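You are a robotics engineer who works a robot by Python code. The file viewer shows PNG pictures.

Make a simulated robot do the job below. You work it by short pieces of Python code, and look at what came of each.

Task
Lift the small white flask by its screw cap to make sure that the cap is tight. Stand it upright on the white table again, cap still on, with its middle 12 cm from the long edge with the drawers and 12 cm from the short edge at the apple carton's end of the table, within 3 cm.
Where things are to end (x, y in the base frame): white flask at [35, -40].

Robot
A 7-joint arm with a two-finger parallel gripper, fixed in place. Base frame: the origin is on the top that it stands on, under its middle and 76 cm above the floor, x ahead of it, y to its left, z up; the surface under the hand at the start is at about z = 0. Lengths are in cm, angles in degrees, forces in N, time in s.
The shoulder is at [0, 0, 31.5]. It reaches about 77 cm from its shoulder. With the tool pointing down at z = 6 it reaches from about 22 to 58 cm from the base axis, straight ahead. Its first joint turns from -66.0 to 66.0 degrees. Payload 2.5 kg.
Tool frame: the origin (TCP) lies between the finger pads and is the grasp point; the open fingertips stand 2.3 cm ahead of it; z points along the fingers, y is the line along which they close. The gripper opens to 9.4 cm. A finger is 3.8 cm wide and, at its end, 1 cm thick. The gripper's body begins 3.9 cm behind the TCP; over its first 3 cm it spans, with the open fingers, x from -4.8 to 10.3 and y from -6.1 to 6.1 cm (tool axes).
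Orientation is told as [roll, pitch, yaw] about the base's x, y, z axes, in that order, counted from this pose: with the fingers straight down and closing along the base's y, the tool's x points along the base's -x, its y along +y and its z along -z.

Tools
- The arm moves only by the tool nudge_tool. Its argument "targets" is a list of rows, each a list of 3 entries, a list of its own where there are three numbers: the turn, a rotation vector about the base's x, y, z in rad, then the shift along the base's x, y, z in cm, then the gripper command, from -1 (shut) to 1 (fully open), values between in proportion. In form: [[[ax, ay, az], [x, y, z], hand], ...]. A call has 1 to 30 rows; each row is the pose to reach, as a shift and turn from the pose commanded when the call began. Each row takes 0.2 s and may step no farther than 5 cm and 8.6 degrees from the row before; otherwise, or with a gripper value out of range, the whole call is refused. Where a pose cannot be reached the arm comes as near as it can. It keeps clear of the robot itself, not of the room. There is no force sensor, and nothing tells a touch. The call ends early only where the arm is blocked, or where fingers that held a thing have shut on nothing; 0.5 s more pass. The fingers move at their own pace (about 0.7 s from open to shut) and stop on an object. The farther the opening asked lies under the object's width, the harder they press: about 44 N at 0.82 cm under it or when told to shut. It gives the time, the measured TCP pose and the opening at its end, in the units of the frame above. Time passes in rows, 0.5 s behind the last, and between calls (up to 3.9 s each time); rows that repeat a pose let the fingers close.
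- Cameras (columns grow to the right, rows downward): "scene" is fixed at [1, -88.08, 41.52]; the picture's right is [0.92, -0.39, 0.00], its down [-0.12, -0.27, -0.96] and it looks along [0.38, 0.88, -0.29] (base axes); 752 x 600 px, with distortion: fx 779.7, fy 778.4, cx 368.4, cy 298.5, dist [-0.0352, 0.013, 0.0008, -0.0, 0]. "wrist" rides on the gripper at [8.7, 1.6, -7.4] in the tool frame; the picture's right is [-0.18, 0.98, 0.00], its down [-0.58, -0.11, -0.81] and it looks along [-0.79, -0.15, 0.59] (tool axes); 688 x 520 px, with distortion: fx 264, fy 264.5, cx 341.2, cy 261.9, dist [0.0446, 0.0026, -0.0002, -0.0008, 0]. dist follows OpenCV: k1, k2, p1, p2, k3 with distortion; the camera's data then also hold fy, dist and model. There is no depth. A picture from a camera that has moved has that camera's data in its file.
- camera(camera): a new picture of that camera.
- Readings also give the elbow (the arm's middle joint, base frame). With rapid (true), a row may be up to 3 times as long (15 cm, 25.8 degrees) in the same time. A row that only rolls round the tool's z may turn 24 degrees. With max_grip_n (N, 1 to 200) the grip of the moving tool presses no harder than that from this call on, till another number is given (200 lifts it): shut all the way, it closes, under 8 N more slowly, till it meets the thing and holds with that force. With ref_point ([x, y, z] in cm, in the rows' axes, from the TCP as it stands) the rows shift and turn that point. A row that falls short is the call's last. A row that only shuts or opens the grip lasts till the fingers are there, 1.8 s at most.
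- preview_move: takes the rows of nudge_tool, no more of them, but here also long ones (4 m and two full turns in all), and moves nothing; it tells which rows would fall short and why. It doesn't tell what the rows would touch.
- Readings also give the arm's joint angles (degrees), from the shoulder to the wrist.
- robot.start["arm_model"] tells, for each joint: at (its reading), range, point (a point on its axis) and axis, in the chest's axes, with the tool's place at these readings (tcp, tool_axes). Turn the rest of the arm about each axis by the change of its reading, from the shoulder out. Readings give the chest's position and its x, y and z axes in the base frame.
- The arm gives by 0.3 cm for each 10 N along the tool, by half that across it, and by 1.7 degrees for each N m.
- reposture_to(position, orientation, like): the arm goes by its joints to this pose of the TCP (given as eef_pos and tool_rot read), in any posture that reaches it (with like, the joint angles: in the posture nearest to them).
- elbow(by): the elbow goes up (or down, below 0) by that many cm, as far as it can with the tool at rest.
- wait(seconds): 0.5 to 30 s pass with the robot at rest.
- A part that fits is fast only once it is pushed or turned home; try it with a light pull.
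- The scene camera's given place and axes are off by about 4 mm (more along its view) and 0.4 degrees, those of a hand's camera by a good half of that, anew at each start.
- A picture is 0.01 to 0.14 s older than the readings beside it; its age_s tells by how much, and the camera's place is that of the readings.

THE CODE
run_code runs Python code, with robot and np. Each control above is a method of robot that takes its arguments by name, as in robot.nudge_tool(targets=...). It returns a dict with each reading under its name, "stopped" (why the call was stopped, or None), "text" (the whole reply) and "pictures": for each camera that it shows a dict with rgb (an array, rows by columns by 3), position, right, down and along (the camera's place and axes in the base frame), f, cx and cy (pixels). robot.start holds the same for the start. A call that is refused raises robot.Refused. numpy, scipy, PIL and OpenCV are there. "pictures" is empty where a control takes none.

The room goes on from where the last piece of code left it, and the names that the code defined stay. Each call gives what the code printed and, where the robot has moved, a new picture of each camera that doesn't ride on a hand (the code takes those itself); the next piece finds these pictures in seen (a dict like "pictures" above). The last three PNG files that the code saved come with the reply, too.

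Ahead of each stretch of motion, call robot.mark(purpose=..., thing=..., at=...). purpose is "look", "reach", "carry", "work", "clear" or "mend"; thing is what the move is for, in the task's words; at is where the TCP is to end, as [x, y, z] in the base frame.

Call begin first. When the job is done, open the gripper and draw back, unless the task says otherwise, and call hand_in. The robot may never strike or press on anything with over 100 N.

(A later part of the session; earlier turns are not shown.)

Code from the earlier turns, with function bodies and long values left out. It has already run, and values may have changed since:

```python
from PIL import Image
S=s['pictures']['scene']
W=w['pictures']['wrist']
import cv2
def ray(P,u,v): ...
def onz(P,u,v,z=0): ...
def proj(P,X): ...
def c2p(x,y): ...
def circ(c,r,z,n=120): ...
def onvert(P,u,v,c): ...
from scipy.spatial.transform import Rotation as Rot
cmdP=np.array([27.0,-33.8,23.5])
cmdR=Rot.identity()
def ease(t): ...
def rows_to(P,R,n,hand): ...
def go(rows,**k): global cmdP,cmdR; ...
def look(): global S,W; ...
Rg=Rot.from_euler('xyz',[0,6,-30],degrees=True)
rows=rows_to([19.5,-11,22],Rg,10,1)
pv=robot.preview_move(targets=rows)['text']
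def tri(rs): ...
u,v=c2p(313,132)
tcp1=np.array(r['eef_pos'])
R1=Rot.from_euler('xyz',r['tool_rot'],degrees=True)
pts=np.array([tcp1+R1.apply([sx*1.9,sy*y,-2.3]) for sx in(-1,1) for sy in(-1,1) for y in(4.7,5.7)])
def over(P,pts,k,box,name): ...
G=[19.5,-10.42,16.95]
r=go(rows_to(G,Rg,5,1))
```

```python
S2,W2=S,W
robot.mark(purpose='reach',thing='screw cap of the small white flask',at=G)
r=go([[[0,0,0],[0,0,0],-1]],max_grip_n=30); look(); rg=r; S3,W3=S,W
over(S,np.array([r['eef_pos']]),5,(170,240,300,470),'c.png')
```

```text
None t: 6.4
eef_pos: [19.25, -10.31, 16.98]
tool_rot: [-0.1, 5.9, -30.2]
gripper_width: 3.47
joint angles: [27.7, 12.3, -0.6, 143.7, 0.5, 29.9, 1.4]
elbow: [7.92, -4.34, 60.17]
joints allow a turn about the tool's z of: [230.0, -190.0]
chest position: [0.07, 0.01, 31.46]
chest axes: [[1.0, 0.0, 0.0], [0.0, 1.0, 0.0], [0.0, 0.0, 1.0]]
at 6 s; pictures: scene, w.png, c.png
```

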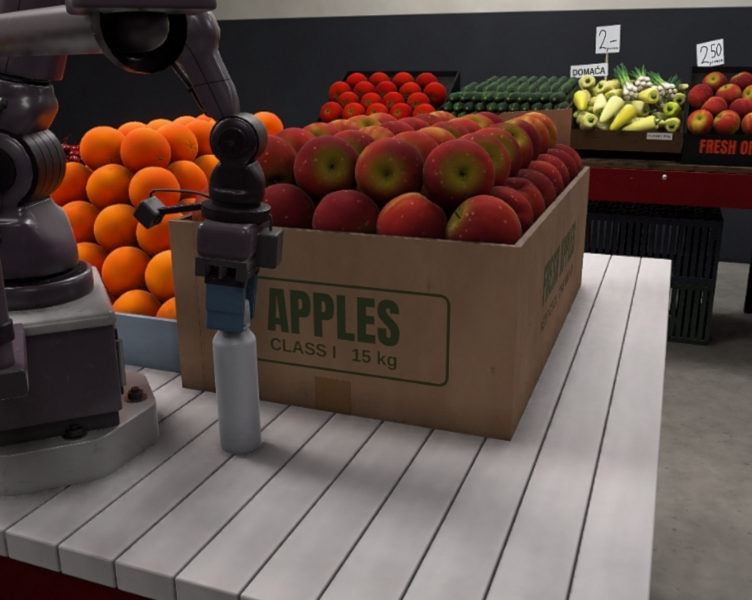

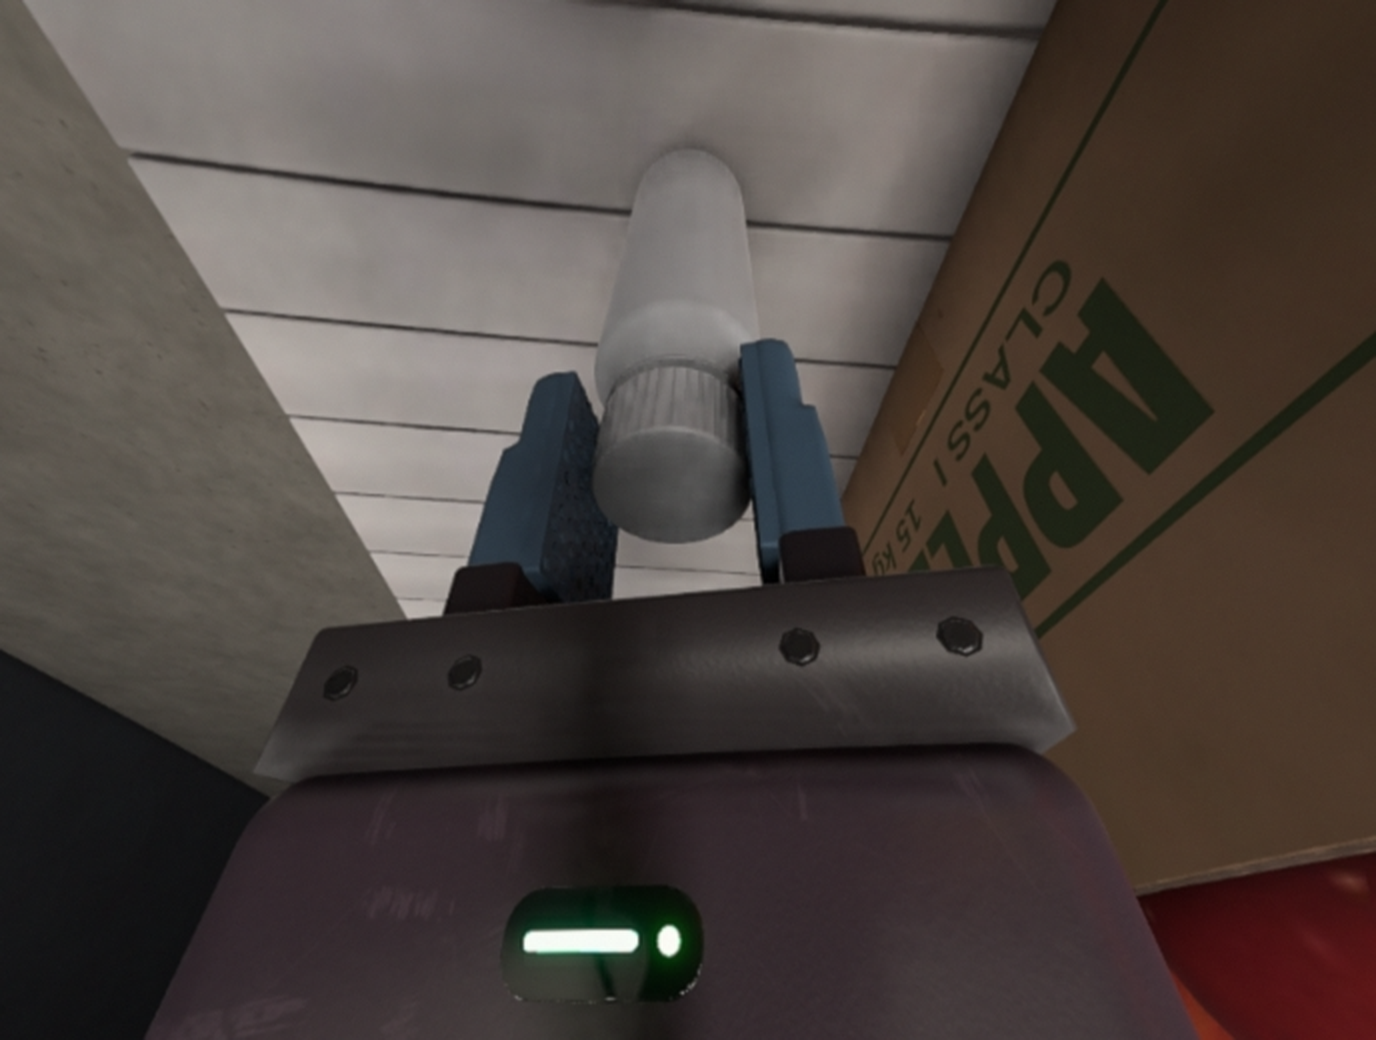

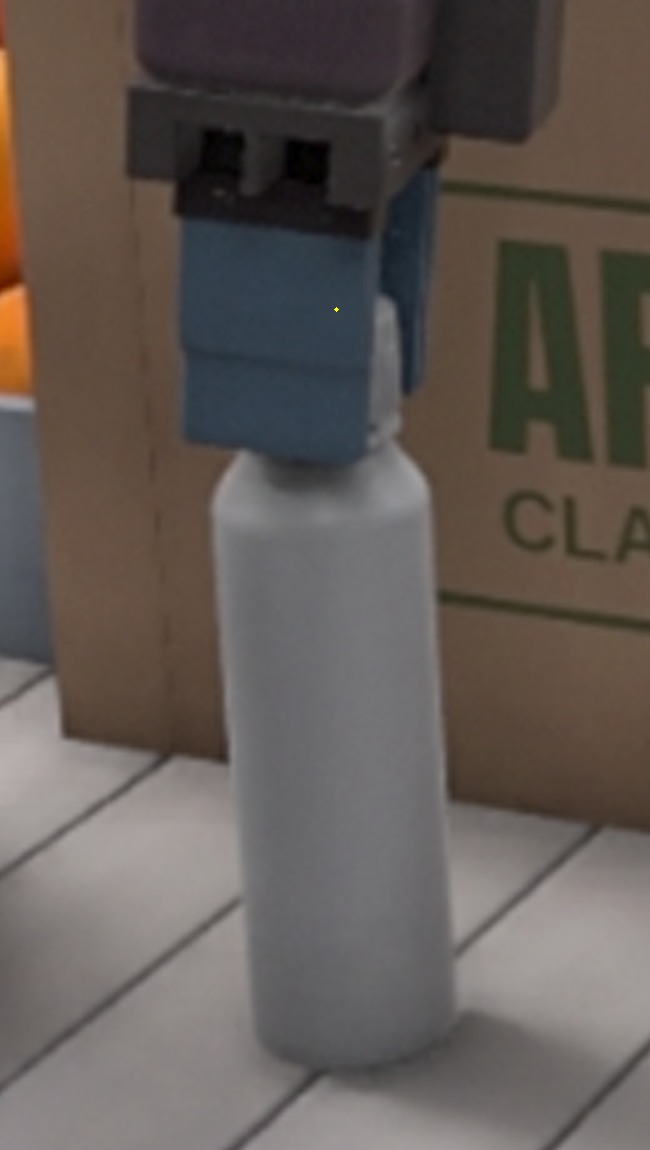

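```python
L=[19.5,-10.42,25.0]
rows=rows_to(L,Rg,7,-1)
pv=robot.preview_move(targets=rows)['text']; print(pv)
if 'every row' in pv:
    robot.mark(purpose='carry',thing='small white flask, lifted by its screw cap',at=L)
    r=go(rows); look()
    over(S,np.array([r['eef_pos']]),4,(150,160,320,470),'c.png')
```

```text
every row is in reach
None t: 8.2
eef_pos: [19.4, -10.68, 25.01]
tool_rot: [-0.1, 5.9, -30.2]
gripper_width: 3.47
joint angles: [27.5, -3.4, -1.0, 139.1, 0.1, 50.2, 1.6]
elbow: [0.9, -0.39, 61.7]
joints allow a turn about the tool's z of: [170.0, -170.0]
chest position: [0.07, 0.01, 31.46]
chest axes: [[1.0, 0.0, 0.0], [0.0, 1.0, 0.0], [0.0, 0.0, 1.0]]
at 8 s; pictures: scene, w.png, c.png
```

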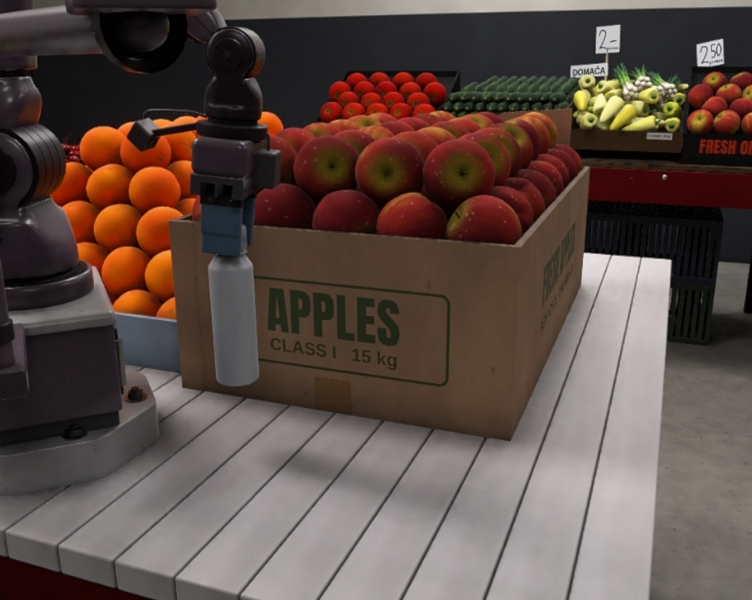

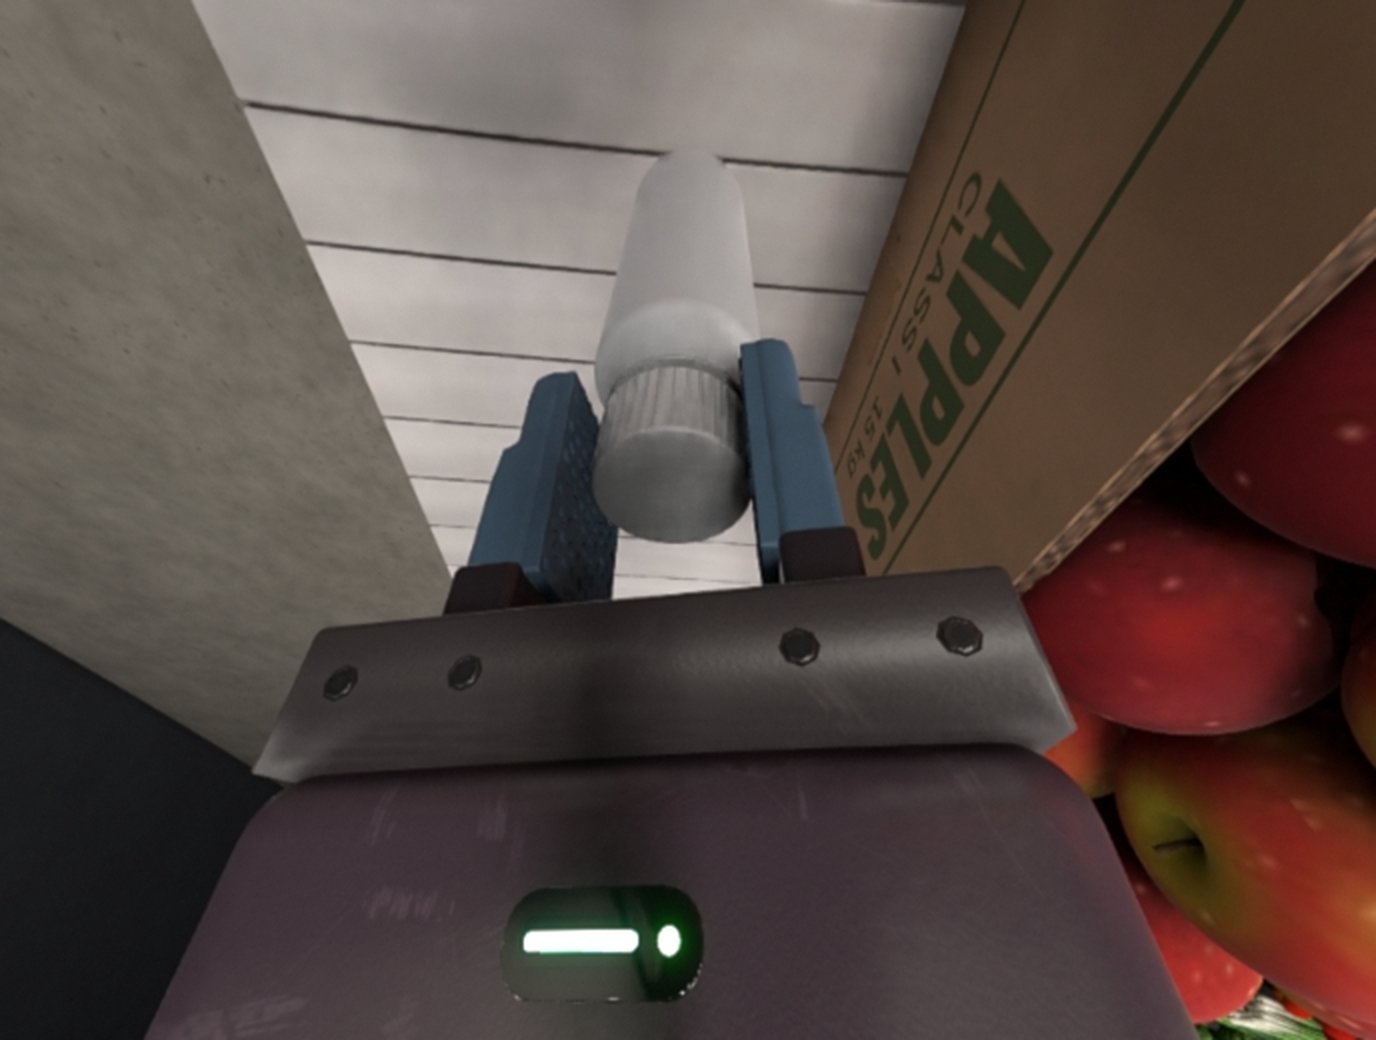

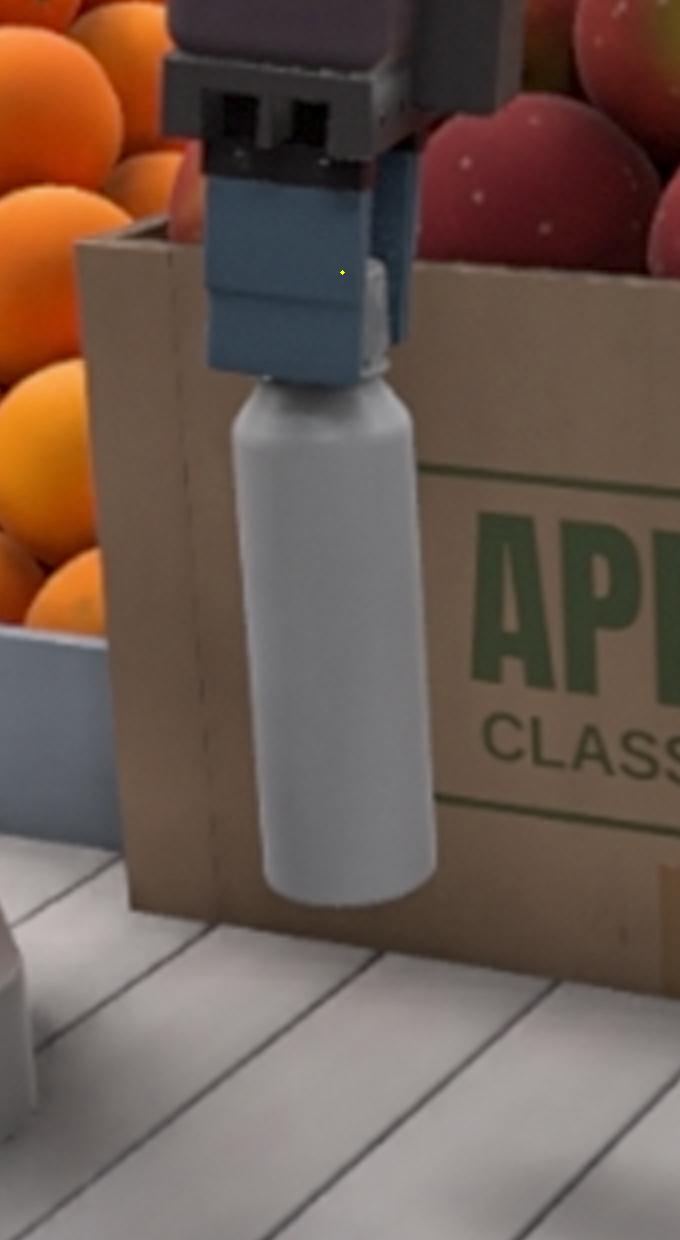

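```python
D=np.array([35.0,-40.0,16.9]); dp=D-cmdP
rows=[]
for i in range(1,20):
    h=ease(min(1,i/14)); t=np.clip((i-6)/13,0,1); v=1-(1-t)**3*(1+3*t)
    rows.append([[0,0,0],[dp[0]*h,dp[1]*h,dp[2]*v],-1])
print(np.array([x[1] for x in rows])+cmdP)
pv=robot.preview_move(targets=rows)['text']; print(pv)
if 'every row' in pv:
    robot.mark(purpose='carry',thing='small white flask',at=D.tolist())
    r=go(rows); look()
    over(S,np.array([r['eef_pos']]),4,(450,300,620,600),'c.png')
```

```text
[[ 19.73 -10.85  25.  ]
 [ 20.36 -12.06  25.  ]
 [ 21.33 -13.91  25.  ]
 [ 22.57 -16.28  25.  ]
 [ 24.02 -19.04  25.  ]
 [ 25.6  -22.06  25.  ]
 [ 27.25 -25.21  24.74]
 [ 28.9  -28.36  24.07]
 [ 30.48 -31.38  23.14]
 [ 31.93 -34.14  22.07]
 [ 33.17 -36.51  20.97]
 [ 34.14 -38.36  19.92]
 [ 34.77 -39.57  18.98]
 [ 35.   -40.    18.21]
 [ 35.   -40.    17.63]
 [ 35.   -40.    17.23]
 [ 35.   -40.    17.  ]
 [ 35.   -40.    16.91]
 [ 35.   -40.    16.9 ]]
every row is in reach
None t: 12.1
eef_pos: [34.8, -40.01, 16.92]
tool_rot: [-0.1, 5.9, -30.2]
gripper_width: 3.47
joint angles: [44.9, 57.8, -7.1, 59.6, 4.3, 68.4, -20.6]
elbow: [18.85, -19.19, 45.12]
joints allow a turn about the tool's z of: [210.0, -160.0]
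chest position: [0.07, 0.01, 31.46]
chest axes: [[1.0, 0.0, 0.0], [0.0, 1.0, 0.0], [0.0, 0.0, 1.0]]
at 12 s; pictures: scene, w.png, c.png
```

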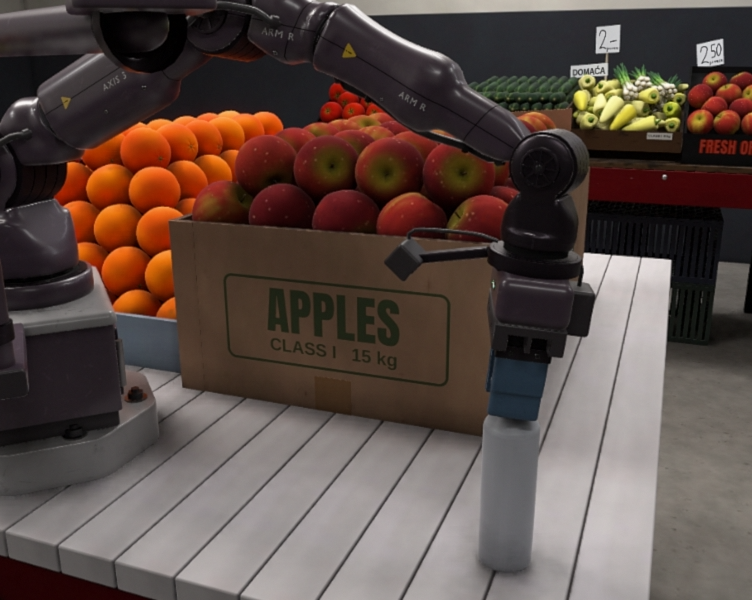

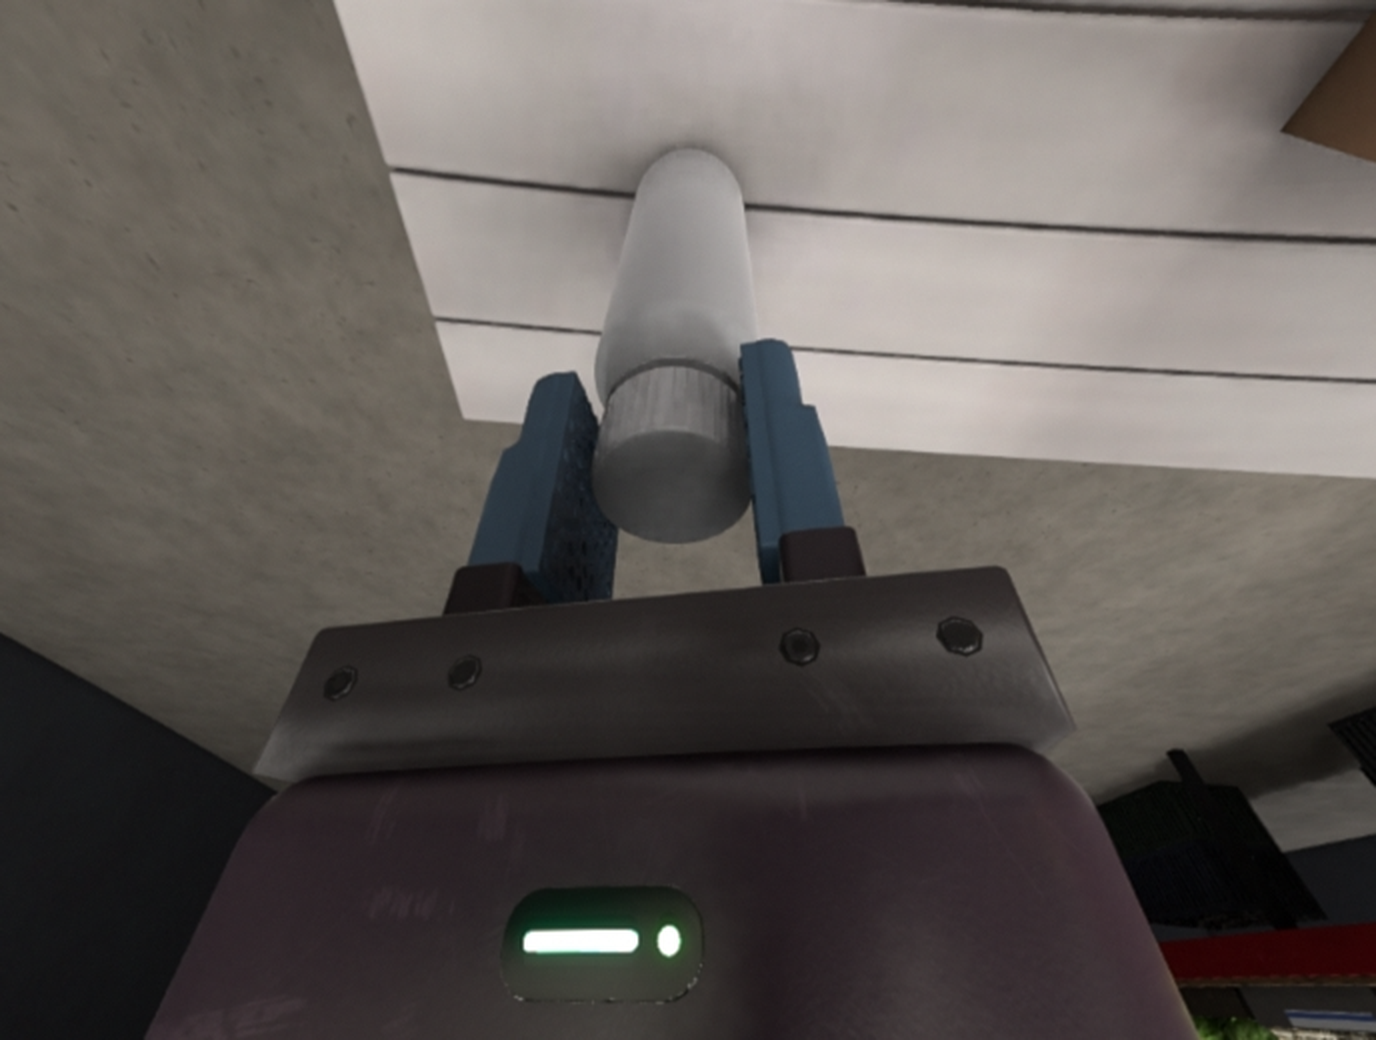

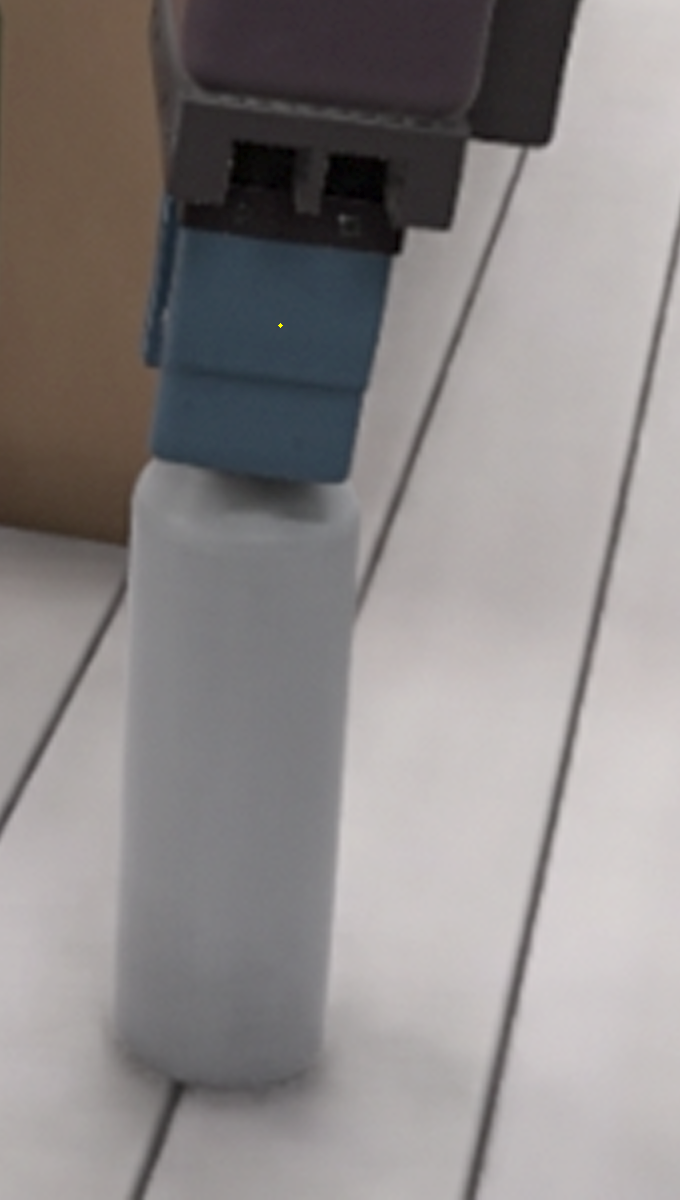

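```python
E=[33.5,-38.5,28.0]
rows=[[[0,0,0],[0,0,0],1]]+rows_to(E,Rg,6,1)
robot.mark(purpose='clear',thing='small white flask',at=E)
r=go(rows); look()
over(S,np.array([[35,-40,0],[35,-40,16.8]]),4,(450,300,620,600),'c.png')
```

```text
None t: 14.4
eef_pos: [33.42, -38.56, 28.11]
tool_rot: [-0.1, 5.9, -30.2]
gripper_width: 9.33
joint angles: [44.3, 45.0, -7.8, 61.3, 3.5, 79.5, -20.8]
elbow: [16.09, -16.25, 50.63]
joints allow a turn about the tool's z of: [210.0, -160.0]
chest position: [0.07, 0.01, 31.46]
chest axes: [[1.0, 0.0, 0.0], [0.0, 1.0, 0.0], [0.0, 0.0, 1.0]]
at 14 s; pictures: scene, w.png, c.png
```

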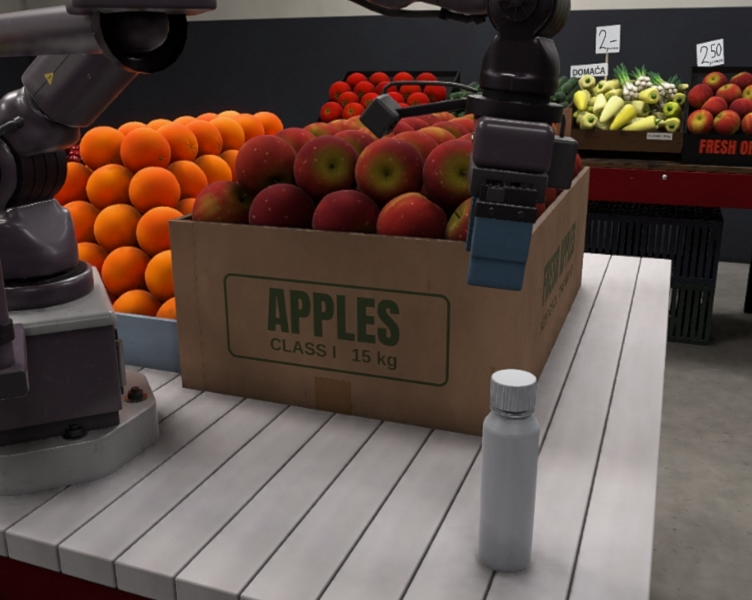

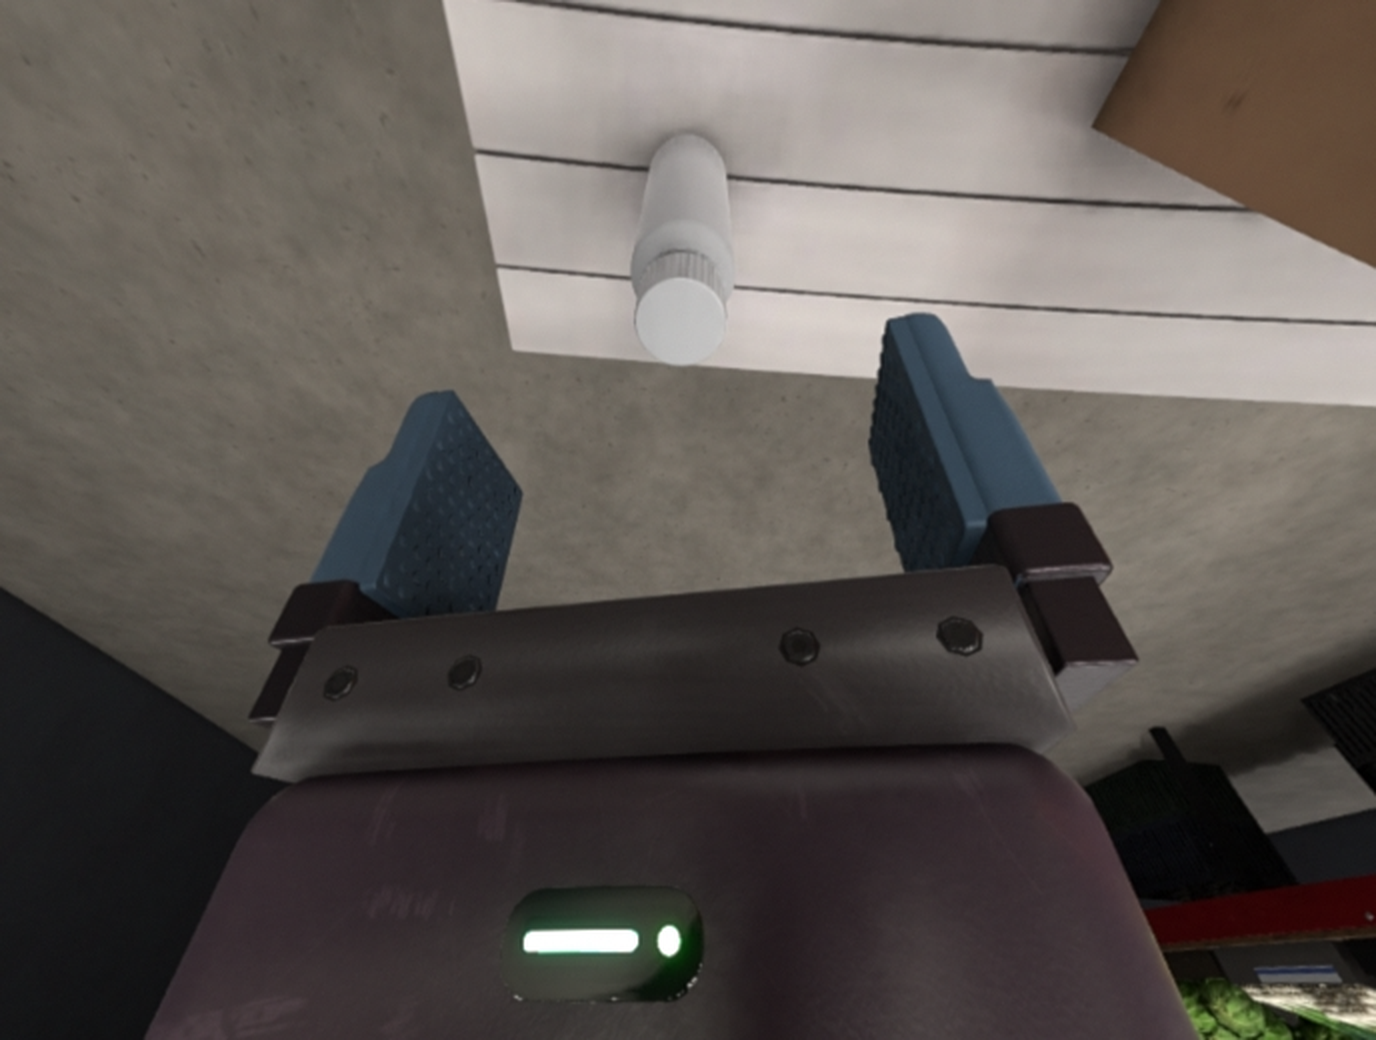

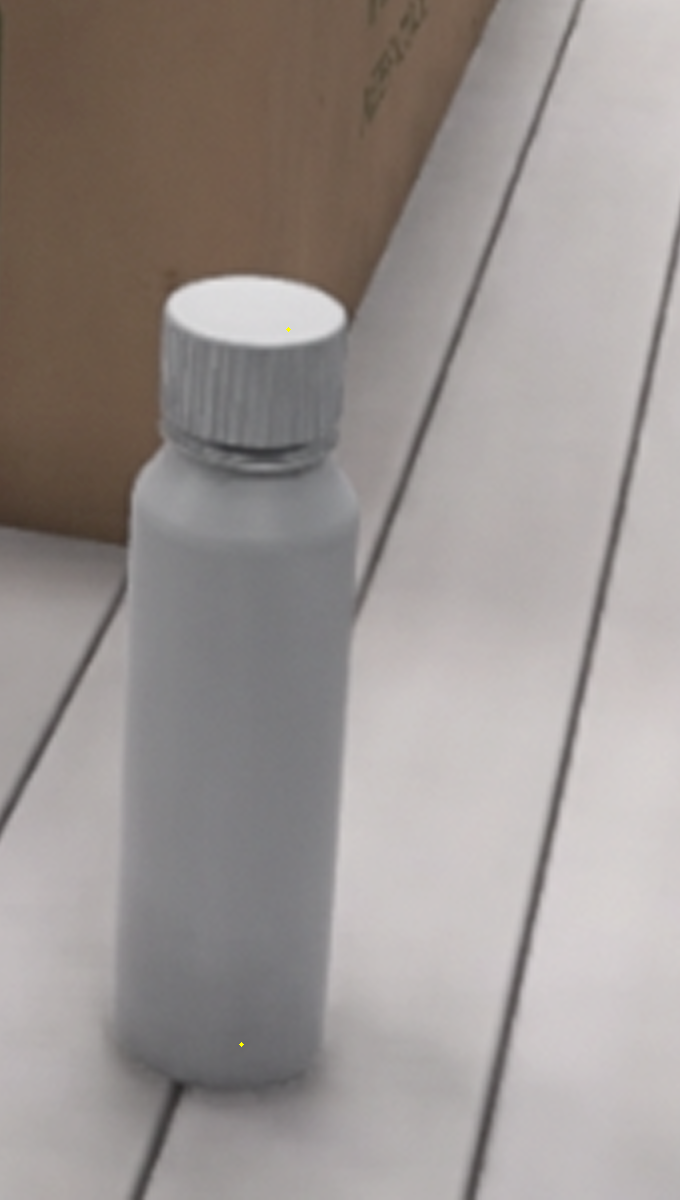

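```python
C=onz(W,340,160.5,16.7)[:2]; K=onz(W,256,174.5)[:2]
print(C,K)
for q in((222,2),(685,203)):
    e=onz(W,*q)[:2]-K; e/=np.linalg.norm(e); d=C-K; print(abs(d[0]*e[1]-d[1]*e[0]))
```

```text
[ 34.72 -40.13] [ 34.54 -57.21]
12.223327576849163
11.93845107709405
at 14 s; pictures: none, as the robot has not moved
```

Request:
hand_in()

```text
Handed in.
```

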